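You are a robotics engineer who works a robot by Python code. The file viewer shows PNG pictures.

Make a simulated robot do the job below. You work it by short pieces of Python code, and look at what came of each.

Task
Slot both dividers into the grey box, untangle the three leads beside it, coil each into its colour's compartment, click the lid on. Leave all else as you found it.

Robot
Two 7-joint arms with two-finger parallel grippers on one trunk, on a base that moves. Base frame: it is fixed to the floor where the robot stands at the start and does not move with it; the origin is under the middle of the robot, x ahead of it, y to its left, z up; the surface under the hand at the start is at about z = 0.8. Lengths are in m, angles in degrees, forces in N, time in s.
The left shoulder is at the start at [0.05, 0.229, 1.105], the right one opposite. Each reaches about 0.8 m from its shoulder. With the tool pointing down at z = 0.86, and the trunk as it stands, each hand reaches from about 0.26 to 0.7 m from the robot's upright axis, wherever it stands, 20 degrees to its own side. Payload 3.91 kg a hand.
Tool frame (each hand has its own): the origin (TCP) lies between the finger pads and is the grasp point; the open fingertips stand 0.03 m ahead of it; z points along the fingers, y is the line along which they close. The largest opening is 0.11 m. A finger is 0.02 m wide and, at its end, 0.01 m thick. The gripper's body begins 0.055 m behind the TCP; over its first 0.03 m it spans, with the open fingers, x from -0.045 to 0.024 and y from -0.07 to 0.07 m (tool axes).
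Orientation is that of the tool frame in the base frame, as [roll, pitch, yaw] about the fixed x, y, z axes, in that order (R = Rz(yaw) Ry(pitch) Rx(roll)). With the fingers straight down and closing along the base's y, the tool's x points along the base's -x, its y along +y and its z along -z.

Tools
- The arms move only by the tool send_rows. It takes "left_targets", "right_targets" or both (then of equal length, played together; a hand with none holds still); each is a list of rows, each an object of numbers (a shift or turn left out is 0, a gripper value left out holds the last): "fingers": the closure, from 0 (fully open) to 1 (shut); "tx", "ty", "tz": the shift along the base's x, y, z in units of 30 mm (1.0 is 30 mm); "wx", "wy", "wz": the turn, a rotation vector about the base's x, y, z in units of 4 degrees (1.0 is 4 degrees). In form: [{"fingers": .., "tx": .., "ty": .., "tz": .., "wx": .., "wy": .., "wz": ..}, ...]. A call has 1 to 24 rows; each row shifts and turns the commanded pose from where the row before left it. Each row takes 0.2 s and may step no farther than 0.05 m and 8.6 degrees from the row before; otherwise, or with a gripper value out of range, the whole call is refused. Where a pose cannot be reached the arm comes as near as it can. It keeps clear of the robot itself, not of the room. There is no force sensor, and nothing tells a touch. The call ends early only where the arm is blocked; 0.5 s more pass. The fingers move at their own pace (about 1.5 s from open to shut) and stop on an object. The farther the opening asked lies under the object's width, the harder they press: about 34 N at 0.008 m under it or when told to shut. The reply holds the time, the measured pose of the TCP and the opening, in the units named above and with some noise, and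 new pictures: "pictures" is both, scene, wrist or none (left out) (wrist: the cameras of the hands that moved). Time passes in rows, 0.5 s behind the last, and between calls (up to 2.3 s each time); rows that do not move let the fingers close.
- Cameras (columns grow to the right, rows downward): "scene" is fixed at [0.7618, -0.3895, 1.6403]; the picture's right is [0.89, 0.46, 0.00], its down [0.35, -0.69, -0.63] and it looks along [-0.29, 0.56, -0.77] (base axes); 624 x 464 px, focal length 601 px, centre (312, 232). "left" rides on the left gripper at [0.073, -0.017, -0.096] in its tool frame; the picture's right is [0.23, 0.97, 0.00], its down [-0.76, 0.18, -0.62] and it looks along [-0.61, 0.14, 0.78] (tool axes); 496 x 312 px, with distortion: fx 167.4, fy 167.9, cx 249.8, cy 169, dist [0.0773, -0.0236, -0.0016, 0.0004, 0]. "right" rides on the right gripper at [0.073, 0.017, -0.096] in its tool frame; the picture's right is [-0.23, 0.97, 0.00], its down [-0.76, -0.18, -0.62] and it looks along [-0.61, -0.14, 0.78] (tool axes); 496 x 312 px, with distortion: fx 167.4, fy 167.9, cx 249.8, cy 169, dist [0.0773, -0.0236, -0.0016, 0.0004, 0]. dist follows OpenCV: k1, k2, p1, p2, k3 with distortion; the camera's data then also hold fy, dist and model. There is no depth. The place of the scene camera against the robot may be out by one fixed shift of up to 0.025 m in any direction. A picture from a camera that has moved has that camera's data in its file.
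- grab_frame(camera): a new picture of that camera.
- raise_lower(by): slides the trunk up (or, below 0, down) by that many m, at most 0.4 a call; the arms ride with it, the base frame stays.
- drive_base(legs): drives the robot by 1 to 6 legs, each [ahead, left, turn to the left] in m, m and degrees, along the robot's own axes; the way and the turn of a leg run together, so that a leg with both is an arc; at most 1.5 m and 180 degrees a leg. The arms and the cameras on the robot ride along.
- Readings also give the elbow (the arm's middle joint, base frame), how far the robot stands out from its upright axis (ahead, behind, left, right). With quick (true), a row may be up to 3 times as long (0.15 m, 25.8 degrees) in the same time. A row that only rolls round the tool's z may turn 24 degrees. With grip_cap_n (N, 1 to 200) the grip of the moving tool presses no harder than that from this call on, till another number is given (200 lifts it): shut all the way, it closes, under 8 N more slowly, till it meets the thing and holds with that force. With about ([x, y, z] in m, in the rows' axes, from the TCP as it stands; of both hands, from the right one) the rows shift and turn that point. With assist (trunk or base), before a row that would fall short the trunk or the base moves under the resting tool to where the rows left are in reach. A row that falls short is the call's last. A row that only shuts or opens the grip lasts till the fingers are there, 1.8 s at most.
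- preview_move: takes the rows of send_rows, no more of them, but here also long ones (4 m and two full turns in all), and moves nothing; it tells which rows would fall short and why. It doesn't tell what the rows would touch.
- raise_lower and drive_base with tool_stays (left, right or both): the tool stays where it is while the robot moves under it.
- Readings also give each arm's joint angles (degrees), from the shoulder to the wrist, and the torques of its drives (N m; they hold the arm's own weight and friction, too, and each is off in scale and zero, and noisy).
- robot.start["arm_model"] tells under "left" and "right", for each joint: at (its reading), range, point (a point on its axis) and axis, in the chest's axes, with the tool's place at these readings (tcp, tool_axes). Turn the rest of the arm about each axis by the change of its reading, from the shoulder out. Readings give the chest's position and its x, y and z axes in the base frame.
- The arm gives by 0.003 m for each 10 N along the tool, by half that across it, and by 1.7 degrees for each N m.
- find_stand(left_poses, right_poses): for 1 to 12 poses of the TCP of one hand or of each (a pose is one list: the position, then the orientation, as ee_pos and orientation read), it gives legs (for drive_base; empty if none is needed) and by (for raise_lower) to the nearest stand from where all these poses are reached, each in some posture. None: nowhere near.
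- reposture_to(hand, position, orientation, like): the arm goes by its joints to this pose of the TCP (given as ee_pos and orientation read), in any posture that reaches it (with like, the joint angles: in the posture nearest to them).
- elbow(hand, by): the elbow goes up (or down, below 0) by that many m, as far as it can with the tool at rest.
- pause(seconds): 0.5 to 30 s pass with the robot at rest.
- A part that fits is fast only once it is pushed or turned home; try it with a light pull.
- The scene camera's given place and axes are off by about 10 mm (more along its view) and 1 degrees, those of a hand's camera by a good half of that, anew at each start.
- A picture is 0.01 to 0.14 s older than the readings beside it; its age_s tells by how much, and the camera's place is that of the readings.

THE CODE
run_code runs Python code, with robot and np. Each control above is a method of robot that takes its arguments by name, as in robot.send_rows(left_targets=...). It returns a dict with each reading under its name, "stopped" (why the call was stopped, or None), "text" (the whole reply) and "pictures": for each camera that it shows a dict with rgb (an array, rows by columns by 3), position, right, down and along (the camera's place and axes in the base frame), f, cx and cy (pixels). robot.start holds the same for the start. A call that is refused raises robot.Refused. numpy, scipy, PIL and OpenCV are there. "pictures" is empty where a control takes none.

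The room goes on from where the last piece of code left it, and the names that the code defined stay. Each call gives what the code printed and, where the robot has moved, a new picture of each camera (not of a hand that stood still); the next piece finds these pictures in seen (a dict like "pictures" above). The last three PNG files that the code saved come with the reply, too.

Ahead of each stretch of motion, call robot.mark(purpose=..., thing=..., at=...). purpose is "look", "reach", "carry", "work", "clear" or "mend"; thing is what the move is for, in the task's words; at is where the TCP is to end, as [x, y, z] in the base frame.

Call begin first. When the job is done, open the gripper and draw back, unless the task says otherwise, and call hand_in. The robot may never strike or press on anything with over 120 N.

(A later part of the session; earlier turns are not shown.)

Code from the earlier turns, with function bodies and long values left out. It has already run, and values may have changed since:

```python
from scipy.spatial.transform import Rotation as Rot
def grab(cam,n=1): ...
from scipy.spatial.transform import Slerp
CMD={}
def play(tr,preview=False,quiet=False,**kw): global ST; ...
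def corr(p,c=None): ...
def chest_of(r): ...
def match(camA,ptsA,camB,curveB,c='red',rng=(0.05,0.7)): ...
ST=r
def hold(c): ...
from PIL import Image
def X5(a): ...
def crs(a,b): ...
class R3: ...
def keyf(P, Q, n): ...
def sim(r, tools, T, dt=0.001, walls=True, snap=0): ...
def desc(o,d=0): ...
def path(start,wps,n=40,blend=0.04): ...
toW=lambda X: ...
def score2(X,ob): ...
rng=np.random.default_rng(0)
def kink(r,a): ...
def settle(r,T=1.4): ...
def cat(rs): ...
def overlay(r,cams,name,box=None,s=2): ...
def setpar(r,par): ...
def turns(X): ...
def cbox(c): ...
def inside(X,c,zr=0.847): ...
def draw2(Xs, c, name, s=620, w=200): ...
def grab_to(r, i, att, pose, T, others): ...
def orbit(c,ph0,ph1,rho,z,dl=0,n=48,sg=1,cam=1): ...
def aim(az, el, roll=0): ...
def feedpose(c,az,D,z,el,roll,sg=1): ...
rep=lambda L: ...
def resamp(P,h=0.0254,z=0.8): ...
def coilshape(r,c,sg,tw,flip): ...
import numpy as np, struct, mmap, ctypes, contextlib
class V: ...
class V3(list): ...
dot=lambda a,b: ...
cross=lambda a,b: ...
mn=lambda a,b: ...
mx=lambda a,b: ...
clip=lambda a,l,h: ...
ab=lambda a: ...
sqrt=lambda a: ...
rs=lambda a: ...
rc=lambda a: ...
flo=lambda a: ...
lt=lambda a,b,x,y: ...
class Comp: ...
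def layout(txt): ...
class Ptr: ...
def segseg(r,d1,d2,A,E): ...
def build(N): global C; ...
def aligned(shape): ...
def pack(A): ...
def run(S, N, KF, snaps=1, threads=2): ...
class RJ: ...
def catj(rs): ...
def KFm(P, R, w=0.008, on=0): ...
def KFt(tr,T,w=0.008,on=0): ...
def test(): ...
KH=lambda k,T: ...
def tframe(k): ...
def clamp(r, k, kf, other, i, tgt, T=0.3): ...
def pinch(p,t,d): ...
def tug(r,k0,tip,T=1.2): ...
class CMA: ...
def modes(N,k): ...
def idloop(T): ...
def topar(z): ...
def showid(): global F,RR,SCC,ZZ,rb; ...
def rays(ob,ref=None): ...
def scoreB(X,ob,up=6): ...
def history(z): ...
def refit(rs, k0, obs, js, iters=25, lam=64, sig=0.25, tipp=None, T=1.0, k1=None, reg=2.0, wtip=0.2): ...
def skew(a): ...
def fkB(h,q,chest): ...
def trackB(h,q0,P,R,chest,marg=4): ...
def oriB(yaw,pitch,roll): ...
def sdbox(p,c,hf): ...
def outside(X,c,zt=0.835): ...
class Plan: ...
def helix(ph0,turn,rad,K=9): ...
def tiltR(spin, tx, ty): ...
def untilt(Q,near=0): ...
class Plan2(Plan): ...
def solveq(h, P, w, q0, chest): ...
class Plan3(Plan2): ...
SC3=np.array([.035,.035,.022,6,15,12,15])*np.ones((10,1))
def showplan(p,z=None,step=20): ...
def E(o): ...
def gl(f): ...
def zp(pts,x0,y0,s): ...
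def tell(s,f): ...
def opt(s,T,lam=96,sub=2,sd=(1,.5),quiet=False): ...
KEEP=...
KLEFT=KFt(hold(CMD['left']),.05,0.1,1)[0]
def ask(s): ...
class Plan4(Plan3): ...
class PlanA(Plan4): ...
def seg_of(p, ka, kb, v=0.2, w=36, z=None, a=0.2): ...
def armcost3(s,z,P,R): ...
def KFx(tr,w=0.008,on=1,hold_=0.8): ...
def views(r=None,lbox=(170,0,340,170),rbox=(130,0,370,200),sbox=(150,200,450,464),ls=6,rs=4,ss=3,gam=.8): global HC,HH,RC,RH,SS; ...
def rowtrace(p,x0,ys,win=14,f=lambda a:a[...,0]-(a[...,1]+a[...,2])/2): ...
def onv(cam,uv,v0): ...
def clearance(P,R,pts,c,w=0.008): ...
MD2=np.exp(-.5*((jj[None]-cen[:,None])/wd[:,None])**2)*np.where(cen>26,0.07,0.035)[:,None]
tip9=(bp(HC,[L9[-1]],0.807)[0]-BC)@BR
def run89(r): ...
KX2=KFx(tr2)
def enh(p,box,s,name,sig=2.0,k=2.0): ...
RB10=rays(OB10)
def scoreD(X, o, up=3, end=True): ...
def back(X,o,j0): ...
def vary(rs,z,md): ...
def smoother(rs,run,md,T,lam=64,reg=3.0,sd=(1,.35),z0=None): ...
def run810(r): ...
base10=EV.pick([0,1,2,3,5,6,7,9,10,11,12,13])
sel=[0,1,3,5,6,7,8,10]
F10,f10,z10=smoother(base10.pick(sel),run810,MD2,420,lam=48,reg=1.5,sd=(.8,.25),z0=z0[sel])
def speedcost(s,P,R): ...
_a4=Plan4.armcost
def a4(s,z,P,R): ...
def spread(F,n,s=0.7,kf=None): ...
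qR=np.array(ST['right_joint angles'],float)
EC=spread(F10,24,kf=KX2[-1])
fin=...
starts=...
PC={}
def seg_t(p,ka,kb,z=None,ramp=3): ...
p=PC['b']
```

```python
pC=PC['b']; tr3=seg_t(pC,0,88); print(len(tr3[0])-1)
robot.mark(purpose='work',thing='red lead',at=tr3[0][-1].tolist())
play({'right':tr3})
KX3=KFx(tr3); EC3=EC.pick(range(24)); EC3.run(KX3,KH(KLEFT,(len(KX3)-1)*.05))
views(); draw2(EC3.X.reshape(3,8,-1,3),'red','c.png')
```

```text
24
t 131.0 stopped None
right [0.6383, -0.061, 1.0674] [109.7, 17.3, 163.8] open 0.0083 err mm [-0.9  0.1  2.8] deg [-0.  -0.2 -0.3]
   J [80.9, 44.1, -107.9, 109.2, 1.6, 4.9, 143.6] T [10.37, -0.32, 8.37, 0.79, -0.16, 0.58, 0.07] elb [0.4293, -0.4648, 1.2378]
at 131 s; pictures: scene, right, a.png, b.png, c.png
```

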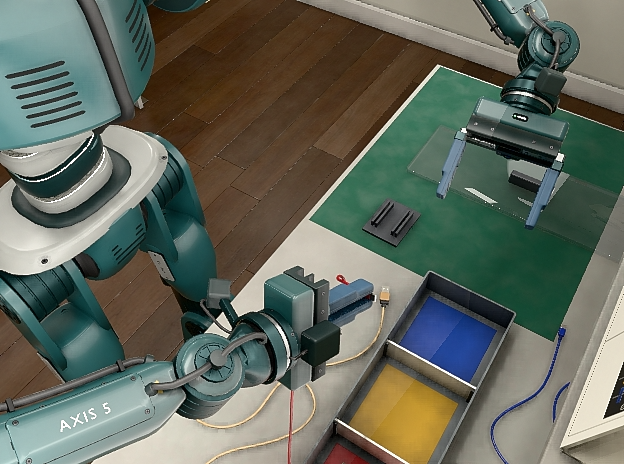

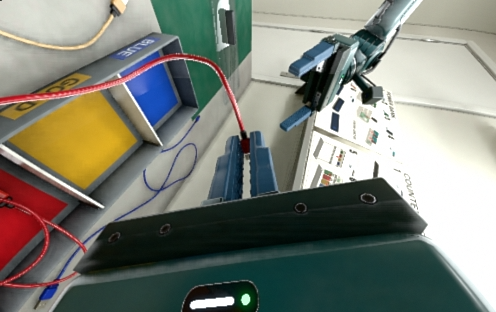

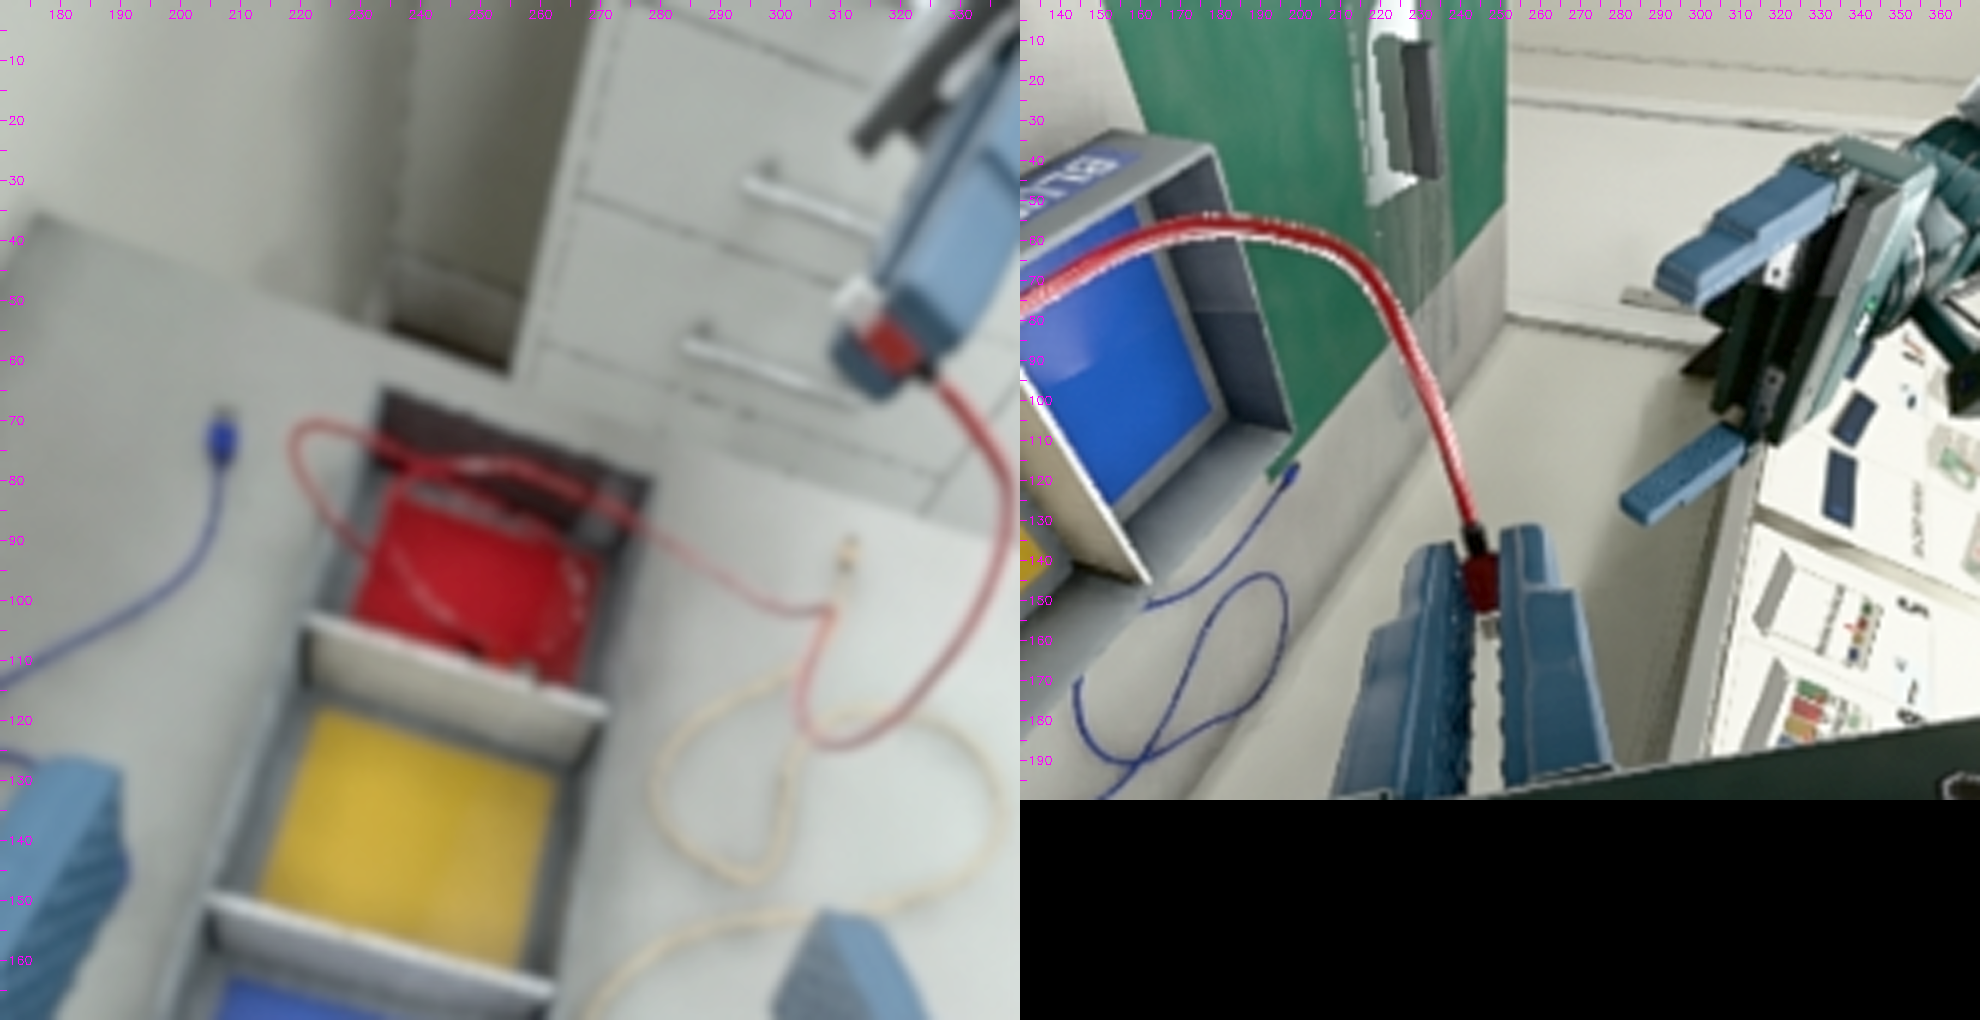

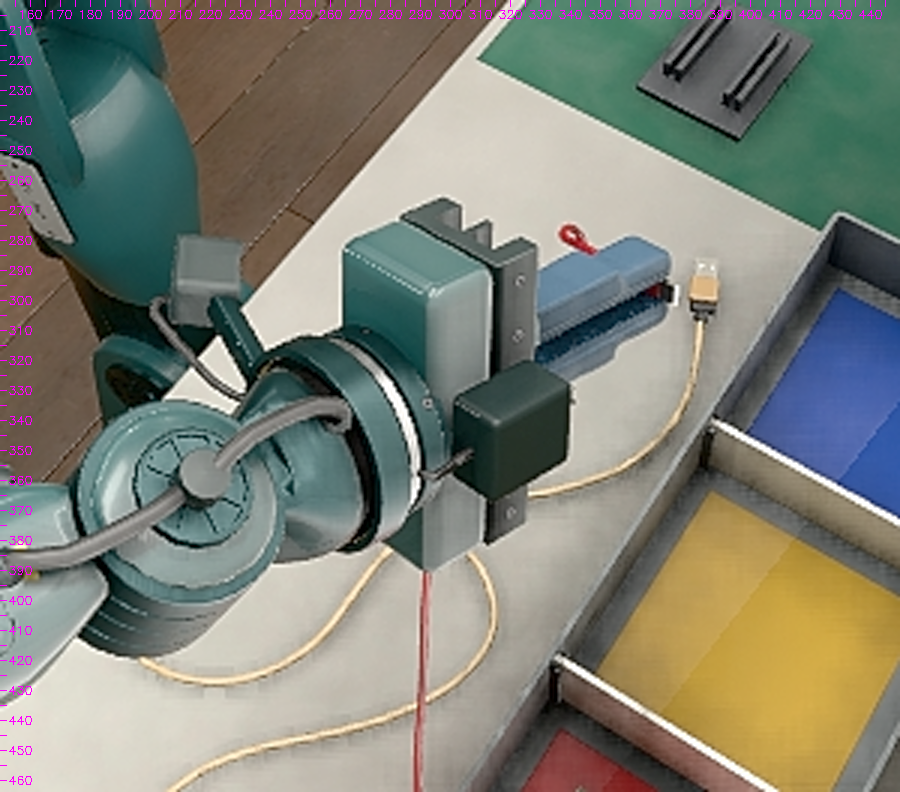

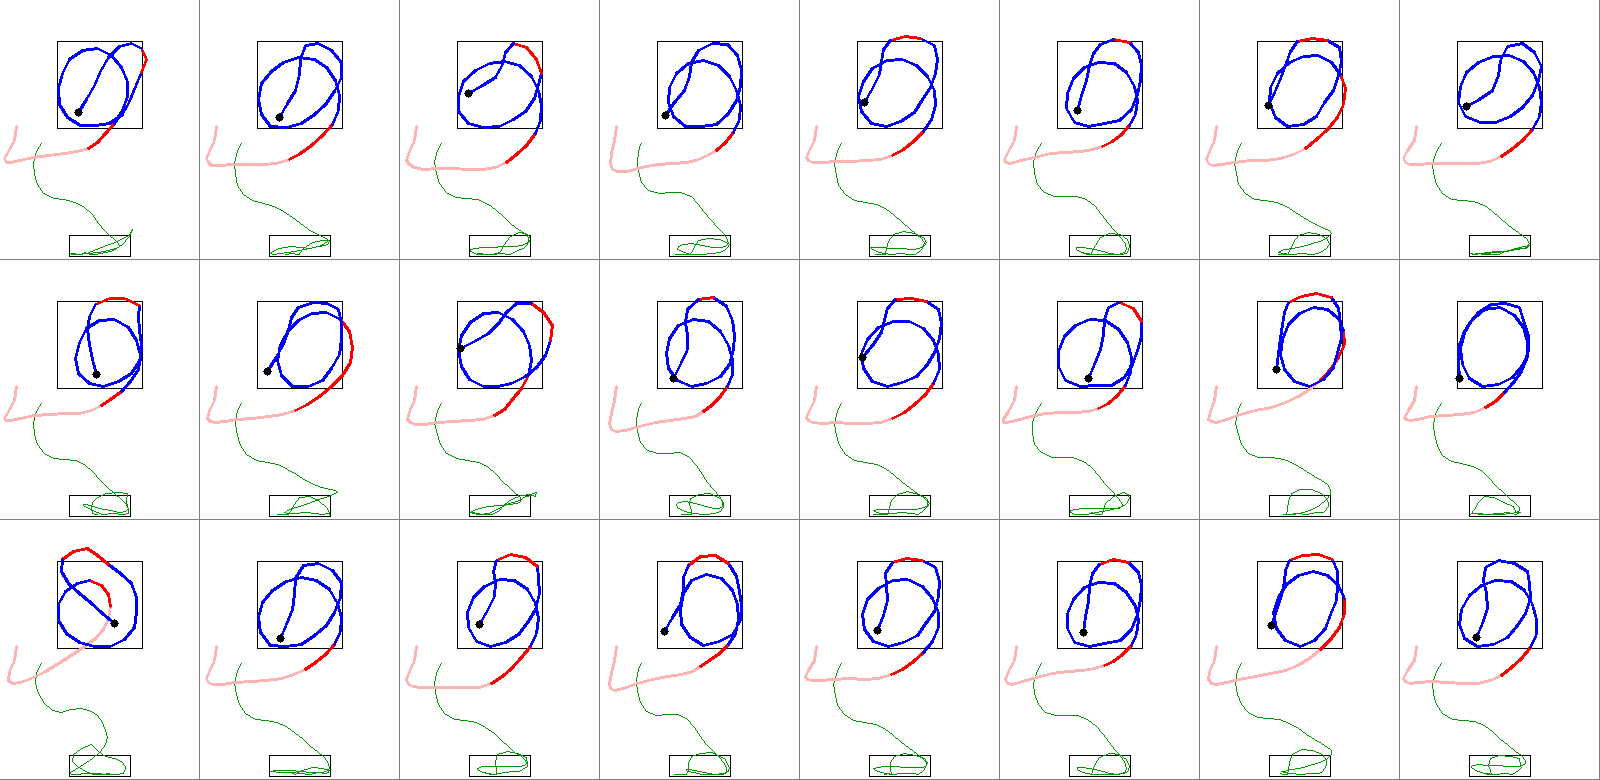

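```python
HH=grab('left',10); HC=corr(HH); RH=grab('right',6); RC=corr(RH)
Image.fromarray(np.hstack([enh(HH,(210,55,290,135),12,None),enh(RH,(0,180,120,300),8,None,k=.7)])).save('a.png')
```

```text
at 131 s; pictures: a.png
```

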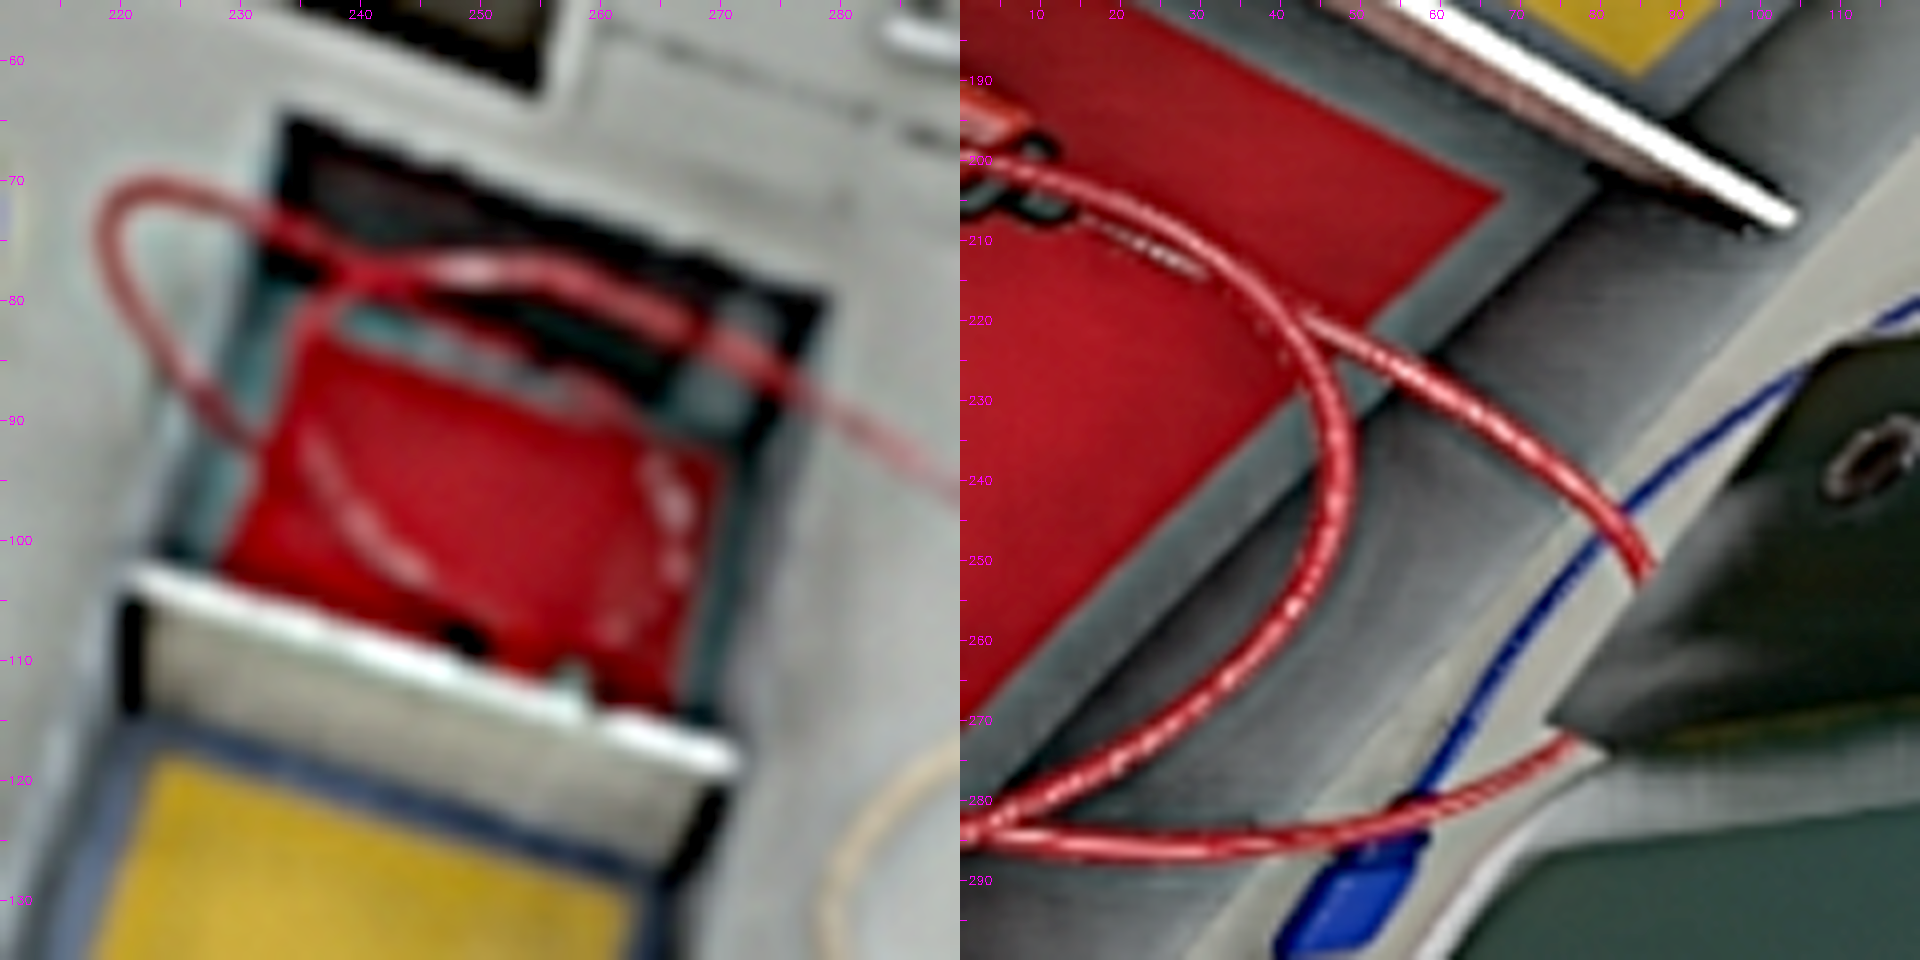

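```python
L11=[(327,64),(336,76),(338,86),(333,103),(322,118),(310,124),(303.5,119),(305,109),(309,102),(299,101),(285,93.5),(272,84.5),(262,79.5),(252,77.2),(242,77.8),(237,80.5),(235,86),(236.5,93),(240,99),(245,103),(252,107.5),(259,109),(264.5,105),(266.5,98),(264,92),(258,86),(248,81),(236,75),(228,71.8),(222,70.7),(219,74),(220,80),(224,86),(229,91),(238,99),(248.5,108),(257.5,112.5)]
R11=[(228,88),(217,66),(178,56),(130,75),(60,96),(0,101),(0,284),(12,280),(28,270),(40,258),(47,243),(45,226),(35,214),(20,204.5),(0,199.5),(3,284.5),(25,286),(45,284.5),(62,280),(76,273),(85,252),(76,239),(60,228),(43,220),(27,212.5),(10,203)]
OB11=[(HC,L11),(RC,R11)]; RB11=rays(OB11); RB11[0]=RB11[0][:2]+(0.5,); RB11[1]=RB11[1][:2]+(0.28,)
_=match(RC,R11[6:15:2],HC,L11[11:22],rng=(0.15,0.5)); _=match(RC,R11[15:],HC,L11[25:],rng=(0.15,0.5))
print(scoreD(EC3.X,RB11[0]).round(),scoreD(EC3.X,RB11[1],end=False).round())
KX3r=KFx(tr3,on=0,hold_=.5)
def run811(r):
    sc,wt=run810(r); r.run(KX3r); s2=[scoreD(r.X,RB11[0]),back(r.X,RB11[0],12),scoreD(r.X,RB11[1],end=False),1000*np.linalg.norm(r.X[:,-1]-tip9,axis=1)]
    return np.c_[sc,np.array(s2).T],np.r_[wt*.6,2.5,1.5,2.5,.5]
b11=base10.pick(np.array(sel)[[2,3,4,7,2,3,4,1]]); z0=z10[[2,3,4,7,2,3,4,1]].copy(); par=b11.par.copy(); par[4:,4]=1.25; ms=b11.g('mus')/b11.g('mu'); b11.setpar(par); b11.g('mus')[:]*=np.r_[ms[:4],.5,.8,.4,.7]; z0[4:,4]=0
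F11,f11,z11=smoother(b11,run811,MD2,500,lam=48,reg=1.2,sd=(.7,.25),z0=z0); draw2(F11.X[None],'red','c.png')
```

```text
(0, 284) [ 0.032 -0.036  0.847] 0.0 [244.  77.]
(28, 270) [ 0.046 -0.019  0.848] 0.0 [238.  80.]
(47, 243) [-0.009  0.016  0.901] 0.0 [259.  79.]
(35, 214) [0.014 0.032 0.83 ] 0.1 [244. 102.]
(0, 199.5) [-0.015  0.031  0.818] 0.0 [253. 108.]
(3, 284.5) [ 0.094 -0.056  0.78 ] 0.1 [223.  85.]
(25, 286) [ 0.103 -0.048  0.801] 0.0 [220.  80.]
(45, 284.5) [ 0.075 -0.03   0.852] 0.0 [229.  72.]
(62, 280) [ 0.084 -0.022  0.859] 0.0 [225.  71.]
(76, 273) [ 0.087 -0.011  0.866] 0.0 [222.  71.]
(85, 252) [0.049 0.016 0.89 ] 0.0 [235.  75.]
(76, 239) [0.02  0.025 0.894] 0.0 [246.  80.]
(60, 228) [0.045 0.028 0.838] 0.1 [234.  95.]
(43, 220) [0.028 0.029 0.829] 0.1 [239. 100.]
(27, 212.5) [0.014 0.03  0.821] 0.1 [244. 104.]
(10, 203) [-0.003  0.032  0.813] 0.1 [248. 108.]
[19. 16. 17. 17. 15. 14. 13. 16. 13. 15. 19. 15. 15. 17. 15. 21. 19. 17. 11. 12. 14. 14. 13. 14.] [24. 21. 20. 17. 15. 17. 12. 22. 15. 15. 19. 15. 16. 21. 13. 18. 17. 21. 15. 14. 15. 17. 11. 15.]
iterations 114
8.8 [ 7.  4.  5.  9.  5. 11.  7.  6.  9.  9.  8.  5. 10.  5.] [1.876 0.049 0.375 1.036 0.836 0.12  0.   ] damp 2.5 plugmu 0.00 roll 0.7
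8.9 [ 6.  7.  4.  8.  6. 10.  4.  4. 13. 11.  8.  5. 10. 16.] [1.44  0.044 0.52  0.855 0.622 0.    0.   ] damp 2.7 plugmu 0.00 roll 0.9
9.9 [ 6.  2.  4.  5.  6. 15.  6.  5.  7. 11. 10.  9. 12.  4.] [1.439 0.045 0.349 1.001 0.697 0.08  0.   ] damp 3.5 plugmu 0.00 roll 2.2
9.0 [ 8.  6.  7. 10.  8. 13.  6.  4. 10.  6.  8.  5.  9.  2.] [1.711 0.044 0.332 1.183 0.812 0.12  0.   ] damp 3.2 plugmu 0.06 roll 1.2
8.7 [ 7.  3.  5.  7.  6. 14.  7.  5.  8.  6.  8.  5. 10.  2.] [1.833 0.043 0.432 0.917 1.105 0.12  0.   ] damp 1.9 plugmu 0.00 roll 2.7
9.0 [ 5.  7.  4.  7.  6. 15.  6.  6. 12.  9.  9.  6.  9. 12.] [1.511 0.048 0.583 1.336 0.807 0.    0.   ] damp 3.0 plugmu 0.07 roll 0.1
10.0 [ 6.  2.  5.  6.  7. 14.  6.  5.  8. 12.  9.  8. 12.  3.] [1.312 0.045 0.348 1.197 0.721 0.08  0.   ] damp 3.8 plugmu 0.00 roll 1.3
10.2 [ 9.  8.  7.  8.  6. 12.  7.  7.  6.  9.  8.  7. 11.  9.] [1.548 0.049 0.301 1.219 0.622 0.08  0.   ] damp 3.4 plugmu 0.27 roll 2.2
at 131 s; pictures: c.png
```

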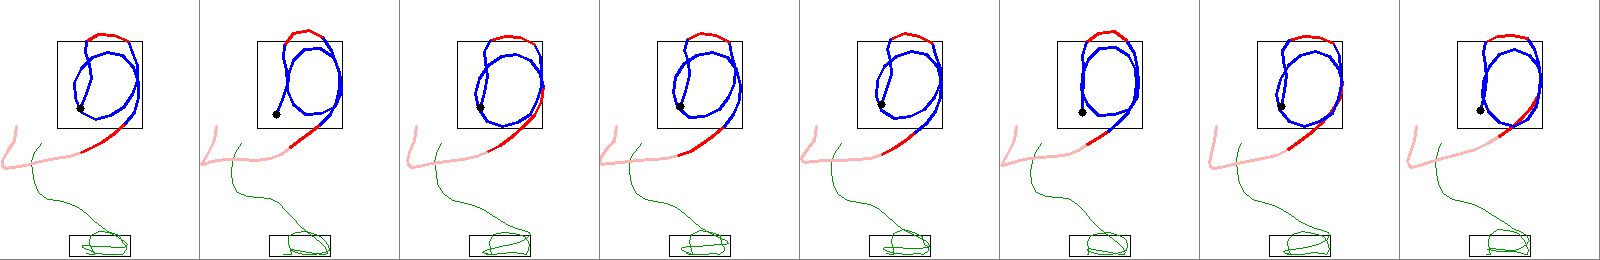

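```python
CHS=chest_of(ST); qR=np.array(ST['right_joint angles'],float); ED=spread(F11,24,s=.6,kf=KX3[-1]); print(scoreD(ED.X,RB11[0]).round())
bC=pC.knots(pC.es.m[None])[0]; print(bC.round(2))
SC5=SC3[[4,5,6,7,8,8,9]].copy(); SC5[3,:3]=[.02,.025,.012]; SC5[4:6,:3]=[.015,.02,.008]; SC5[:,4:]*=.8
starts={'plain':np.vstack([[0.0,0.2,1.03,-107,10,-10,145],bC[4],bC[5],(bC[5]+bC[6])/2,bC[6],(bC[6]+bC[7])/2,bC[7]]),
 'sweep':np.array([[0.0,0.2,1.03,-107,10,-10,145],[0.08,0.14,0.99,-108,25,-30,145],[0.12,0.03,0.92,-118,55,-40,145],[0.115,-0.015,0.885,-124,85,-50,148],[0.04,-0.02,0.884,-128,100,-58,152],[0.025,-0.03,0.85,-130,108,-60,155],[-0.01,-0.035,0.842,-130,112,-60,156]]),
 'press':np.array([[0.0,0.2,1.03,-107,10,-10,145],[0.07,0.1,0.99,-108,28,-35,145],[0.08,-0.08,0.95,-120,50,-45,145],[0.03,-0.1,0.91,-128,95,-56,150],[-0.02,-0.03,0.89,-130,110,-60,156],[0.03,-0.01,0.885,-130,112,-60,156],[0.02,-0.01,0.84,-130,112,-60,156]])}
PD={}
for nm,b in starts.items():
    p=Plan4(ED,'red','right',qR,b,8,SC5); p.sched=[(7,0)]; p.keep=KEEP; p.other=KLEFT; p.wi=0.8; p.wt=0.3; p.wtab=.15; print(nm); p.opt(90,sd=(1,.7)); p.opt(90,sd=(.7,.45),sub=3); PD[nm]=p
```

```text
[ 8.  8. 10.  8.  8.  9.  9.  9.  8.  8. 11.  8.  9.  9.  9.  9.  9.  8. 11.  8.  9. 10. 10.  9.]
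[[  -0.08   -0.2     1.32 -100.25  -13.99   56.92  114.21]
 [  -0.13   -0.16    1.2   -92.07  -26.2    42.1   142.66]
 [  -0.1     0.08    1.09 -107.96    7.24   10.44  134.5 ]
 [   0.05    0.2     1.03 -106.09   14.19  -20.17  146.95]
 [   0.07    0.1     1.   -109.56   24.76  -33.75  138.47]
 [   0.08   -0.12    0.95 -123.46   46.29  -52.12  143.18]
 [   0.04   -0.06    0.91 -133.21   90.83  -56.47  143.31]
 [  -0.02   -0.04    0.85 -134.84  105.2   -59.91  154.47]]
plain
it 46 med 1.91 | mean: 1.69 arm 0.39 [ 4  0  3  9 10  2  0  9 12  0  0 10  4  0  3 16] [1.5 2.3 2.4 2.  2.3 1.4 2.4 2.1 2.  2.3]
it 84 med 1.48 | mean: 1.51 arm 0.41 [ 7  0  2  3  7  5  7  7 11  0  0  2  9  0  0  0] [2.1 2.2 2.3 2.2 2.  2.3 2.4 2.1 2.2 2.3]
sweep
it 47 med 2.35 | mean: 1.54 arm 0.41 [ 4  0  0  6 12  2  4  3 18  0  0 10 12  2  3  0] [2.2 2.3 2.4 2.1 2.3 2.3 2.4 2.4 2.1 2.3]
it 86 med 1.46 | mean: 1.14 arm 0.40 [2 0 0 2 0 0 3 0 3 0 0 2 9 0 5 0] [2.2 2.3 2.4 2.3 2.4 2.4 2.4 2.3 2.4 2.3]
press
it 45 med 2.17 | mean: 1.54 arm 0.39 [ 3  0  0 19  3  0  6  9 11  0  0  4  4  4  4  0] [2.3 2.2 2.3 2.1 2.2 2.4 2.3 1.7 1.5 2.2]
it 77 med 2.00 | mean: 1.46 arm 0.40 [ 3  0  1 10 10  1  5 15  6  0  0  9  7  0  3  0] [2.2 2.2 2.3 2.1 2.1 1.3 2.2 1.6 2.2 2.2]
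at 131 s; pictures: none, as the robot has not moved
```

```python
p=PD['sweep']; p.opt(300,sd=(.6,.35),sub=4); print(p.vw); showplan(p,step=16); draw2(p.S[[3,4,5,7,8],0][:,:10],'red','a.png',w=190)
play({'right':seg_t(p,0,p.n)},preview=True);
```

```text
it 187 med 1.34 | mean: 1.36 arm 0.45 [ 2  0  0  5  5  0  0  5  0  0  0  2 24  0  3  8] [2.2 2.3 2.4 2.1 2.4 2.3 2.4 2.1 2.2 2.3]
(np.float64(0.17669589158391774), np.float64(31.813138907929467))
0 [-0.084  0.111  1.068] [-4. 20. 68.] [  81.   44. -108.  109.    2.    5.  144.]
16 [-0.014  0.163  1.059] [-18.  25.  67.] [  80.   30. -106.   92.   14.    4.  146.]
32 [0.036 0.203 1.055] [-36.  32.  67.] [  76.   20. -101.   78.   29.    3.  144.]
48 [0.012 0.12  1.042] [-40.  35.  64.] [  73.   35. -100.   91.   35.    3.  135.]
64 [-0.026  0.011  1.033] [-52.  37.  55.] [  79.   53. -108.  105.   43.    1.  135.]
80 [-0.017 -0.018  0.999] [-67.  35.  42.] [  82.   52. -112.  103.   54.  -11.  137.]
96 [ 0.013 -0.007  0.956] [-79.  26.  25.] [  84.   39. -114.   92.   68.  -28.  141.]
112 [ 0.025 -0.022  0.928] [-91.  16.   4.] [  88.   25. -120.   79.   80.  -47.  147.]
128 [ 0.016 -0.006  0.901] [-98.   8. -18.] [  85.    7. -126.   62.   86.  -66.  154.]
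144 [-0.018 -0.015  0.87 ] [-107.   -2.  -31.] [  79.   -2. -130.   49.   90.  -79.  158.]
160 [-0.044 -0.038  0.85 ] [-113.  -10.  -36.] [  74.   -3. -132.   44.   93.  -85.  159.]
clear -0.004 at 160 lim [0. 0. 0. 0. 0. 0. 0.]
40 rows: every row is in reach
at 131 s; pictures: scene, a.png
```

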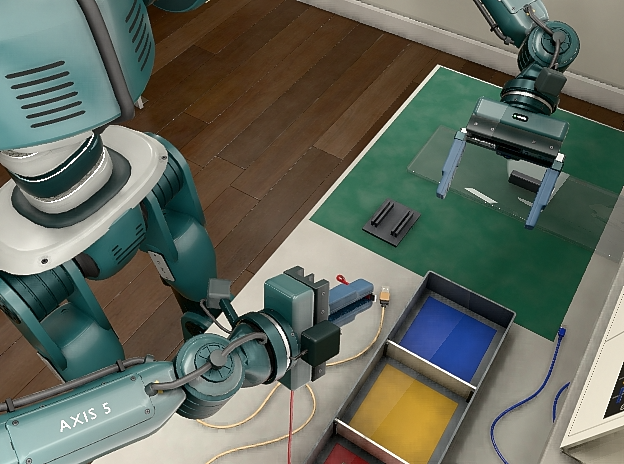

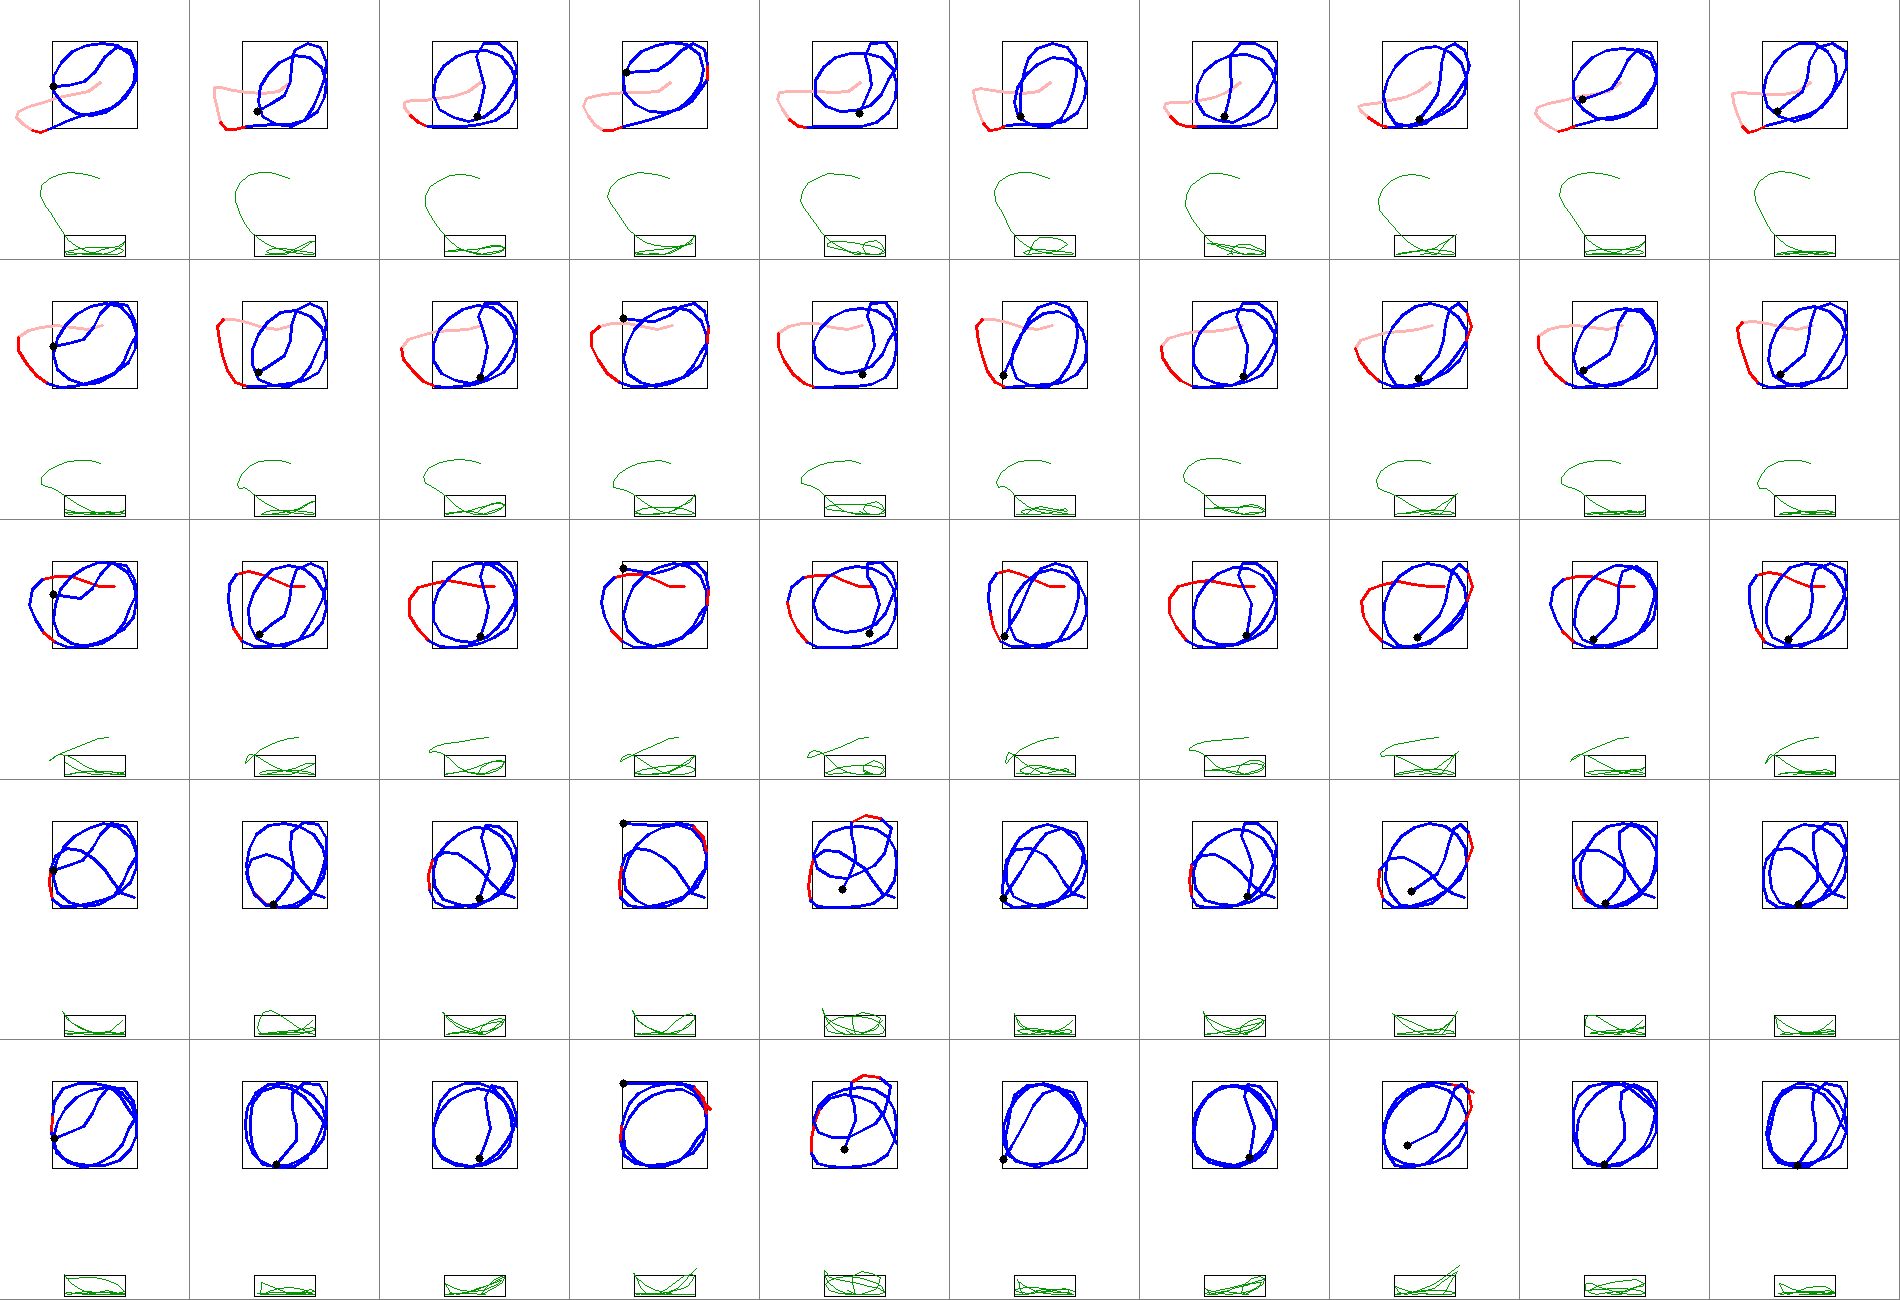

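```python
pD=p; tr4=seg_t(pD,0,86); print(len(tr4[0])-1)
robot.mark(purpose='work',thing='red lead',at=tr4[0][-1].tolist())
play({'right':tr4})
KX4=KFx(tr4); ED4=ED.pick(range(24)); ED4.run(KX4,KH(KLEFT,(len(KX4)-1)*.05))
views(lbox=(200,20,310,150),ls=8,rbox=(0,0,496,312),rs=2); draw2(ED4.X.reshape(3,8,-1,3)[:2],'red','c.png')
```

```text
23
t 135.9 stopped None
right [0.7059, -0.1903, 0.9824] [134.6, -17.6, 116.2] open 0.0083 err mm [-1.4  1.1  1.6] deg [0.3 0.1 0.3]
   J [86.0, 45.9, -117.0, 99.4, 57.6, -14.6, 142.4] T [11.14, 0.0, 8.82, -0.45, -0.43, 1.15, 0.14] elb [0.4222, -0.4781, 1.2581]
at 136 s; pictures: scene, right, a.png, b.png, c.png
```

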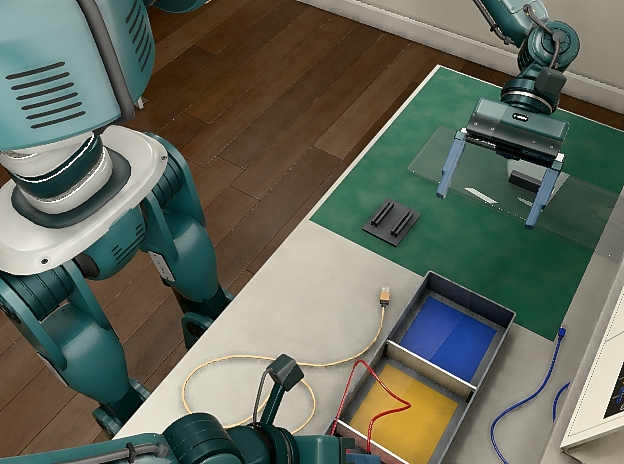

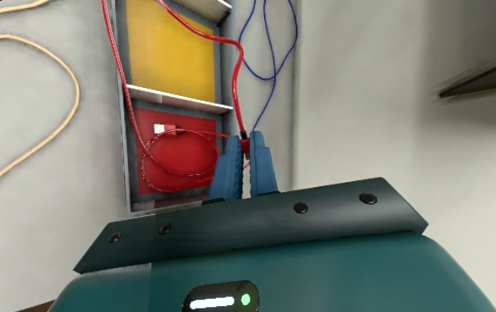

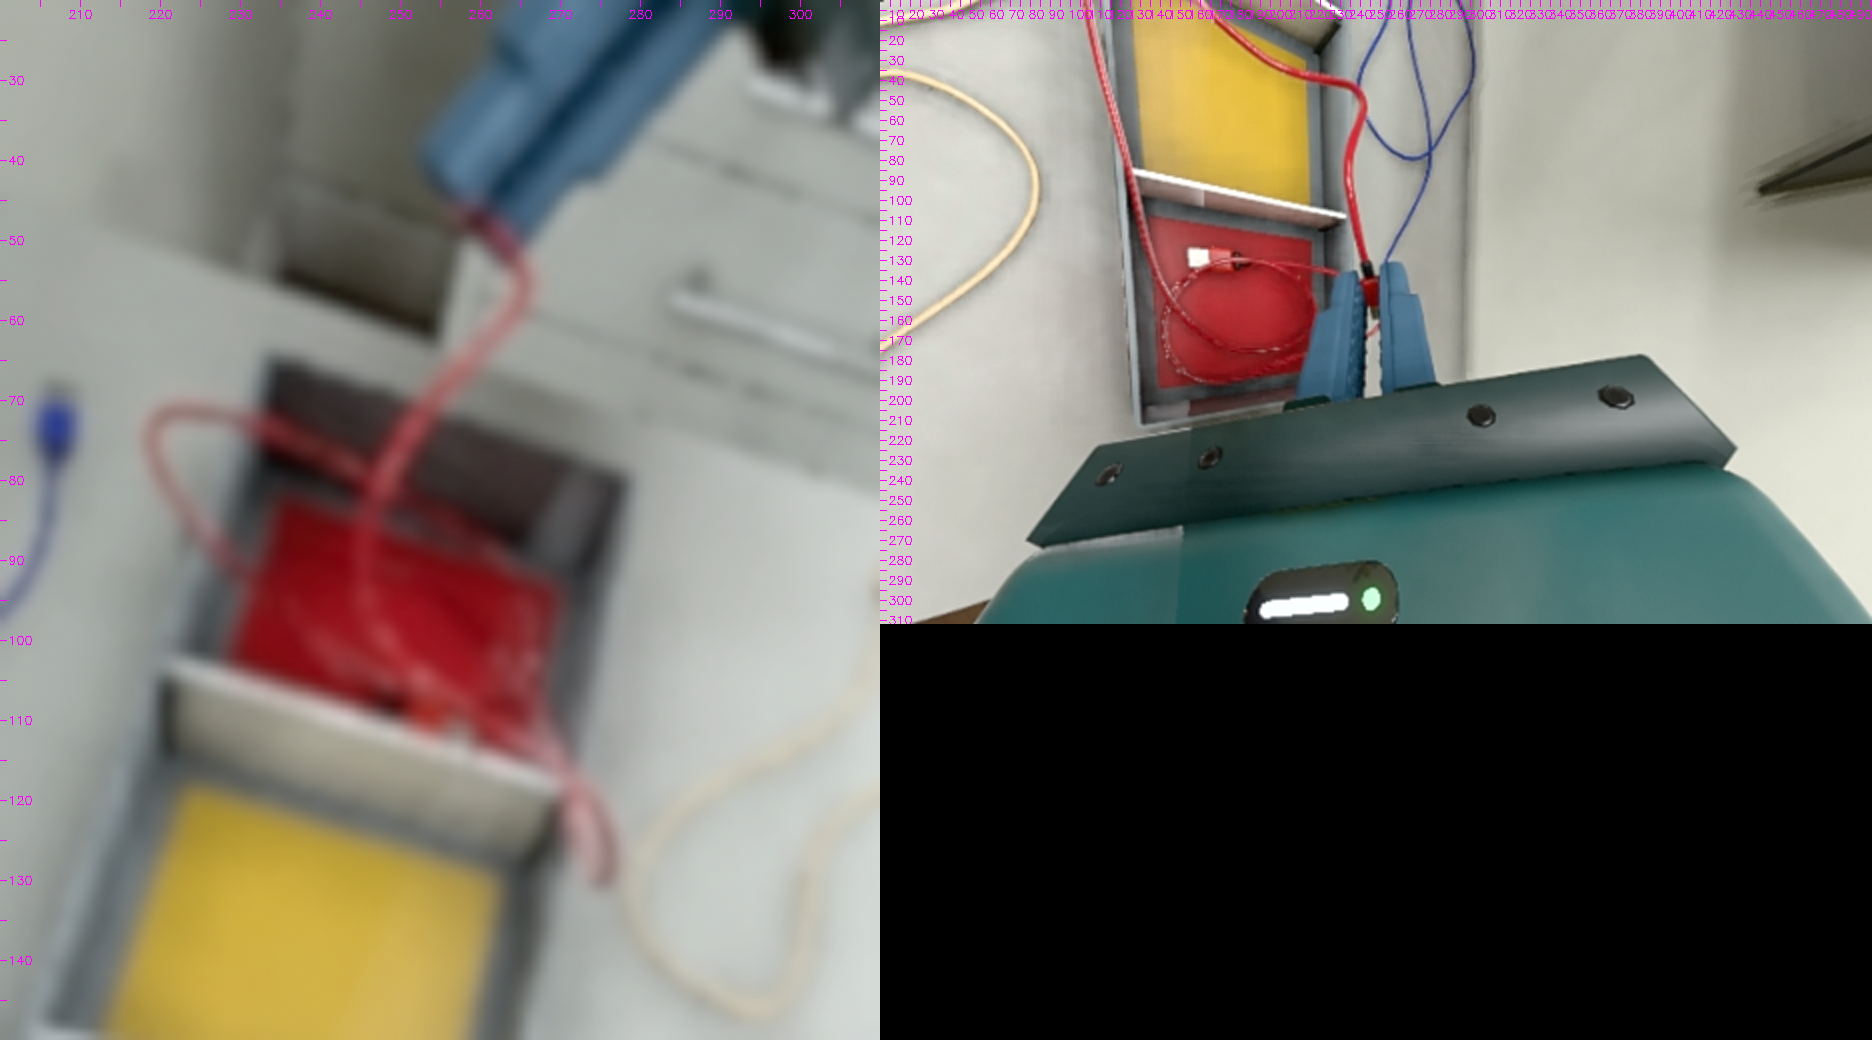

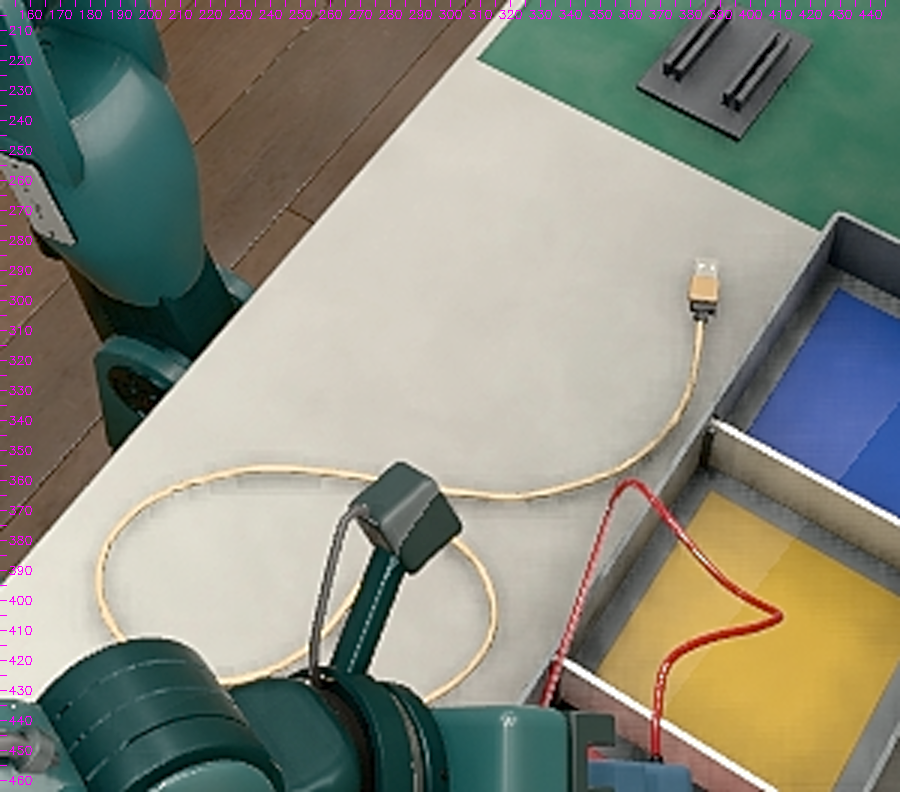

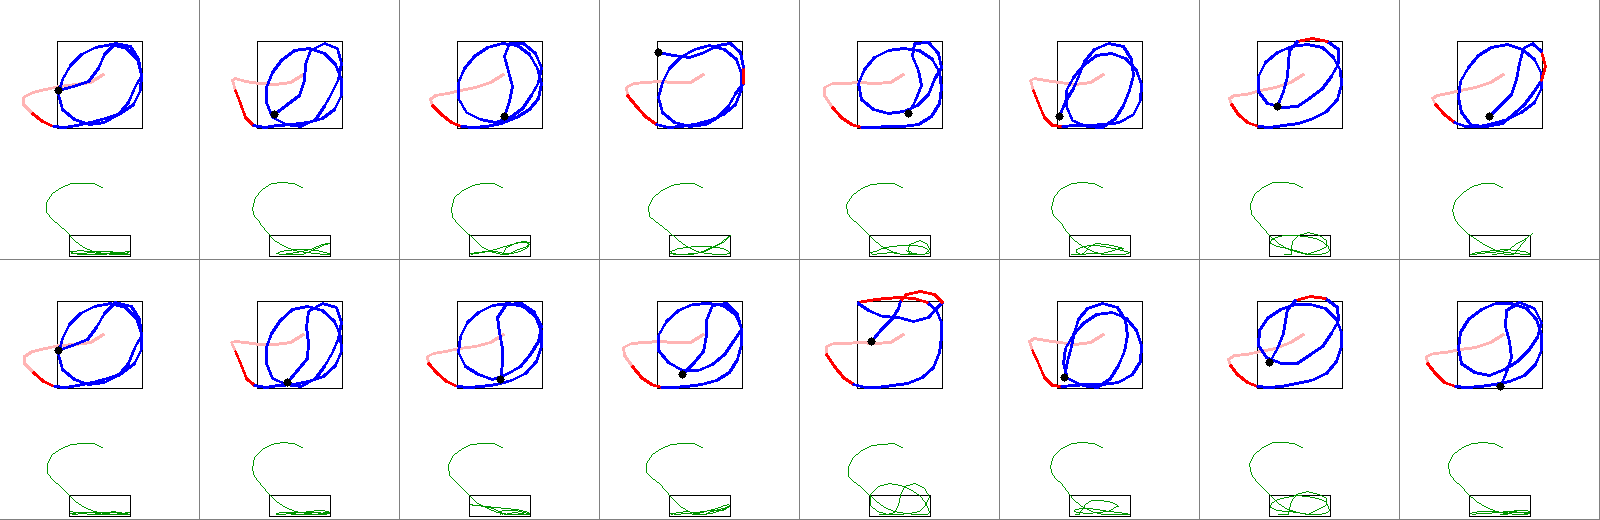

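```python
HH=grab('left',10); HC=corr(HH); RH=grab('right',6); RC=corr(RH)
Image.fromarray(np.hstack([enh(RH,(100,0,270,220),6,None,k=1.0),enh(HH,(210,40,290,140),11,None)[:1320].copy() if False else np.pad(enh(HH,(210,40,290,140),11,None),((0,220),(0,0),(0,0)))])).save('a.png')
```

```text
at 136 s; pictures: a.png
```

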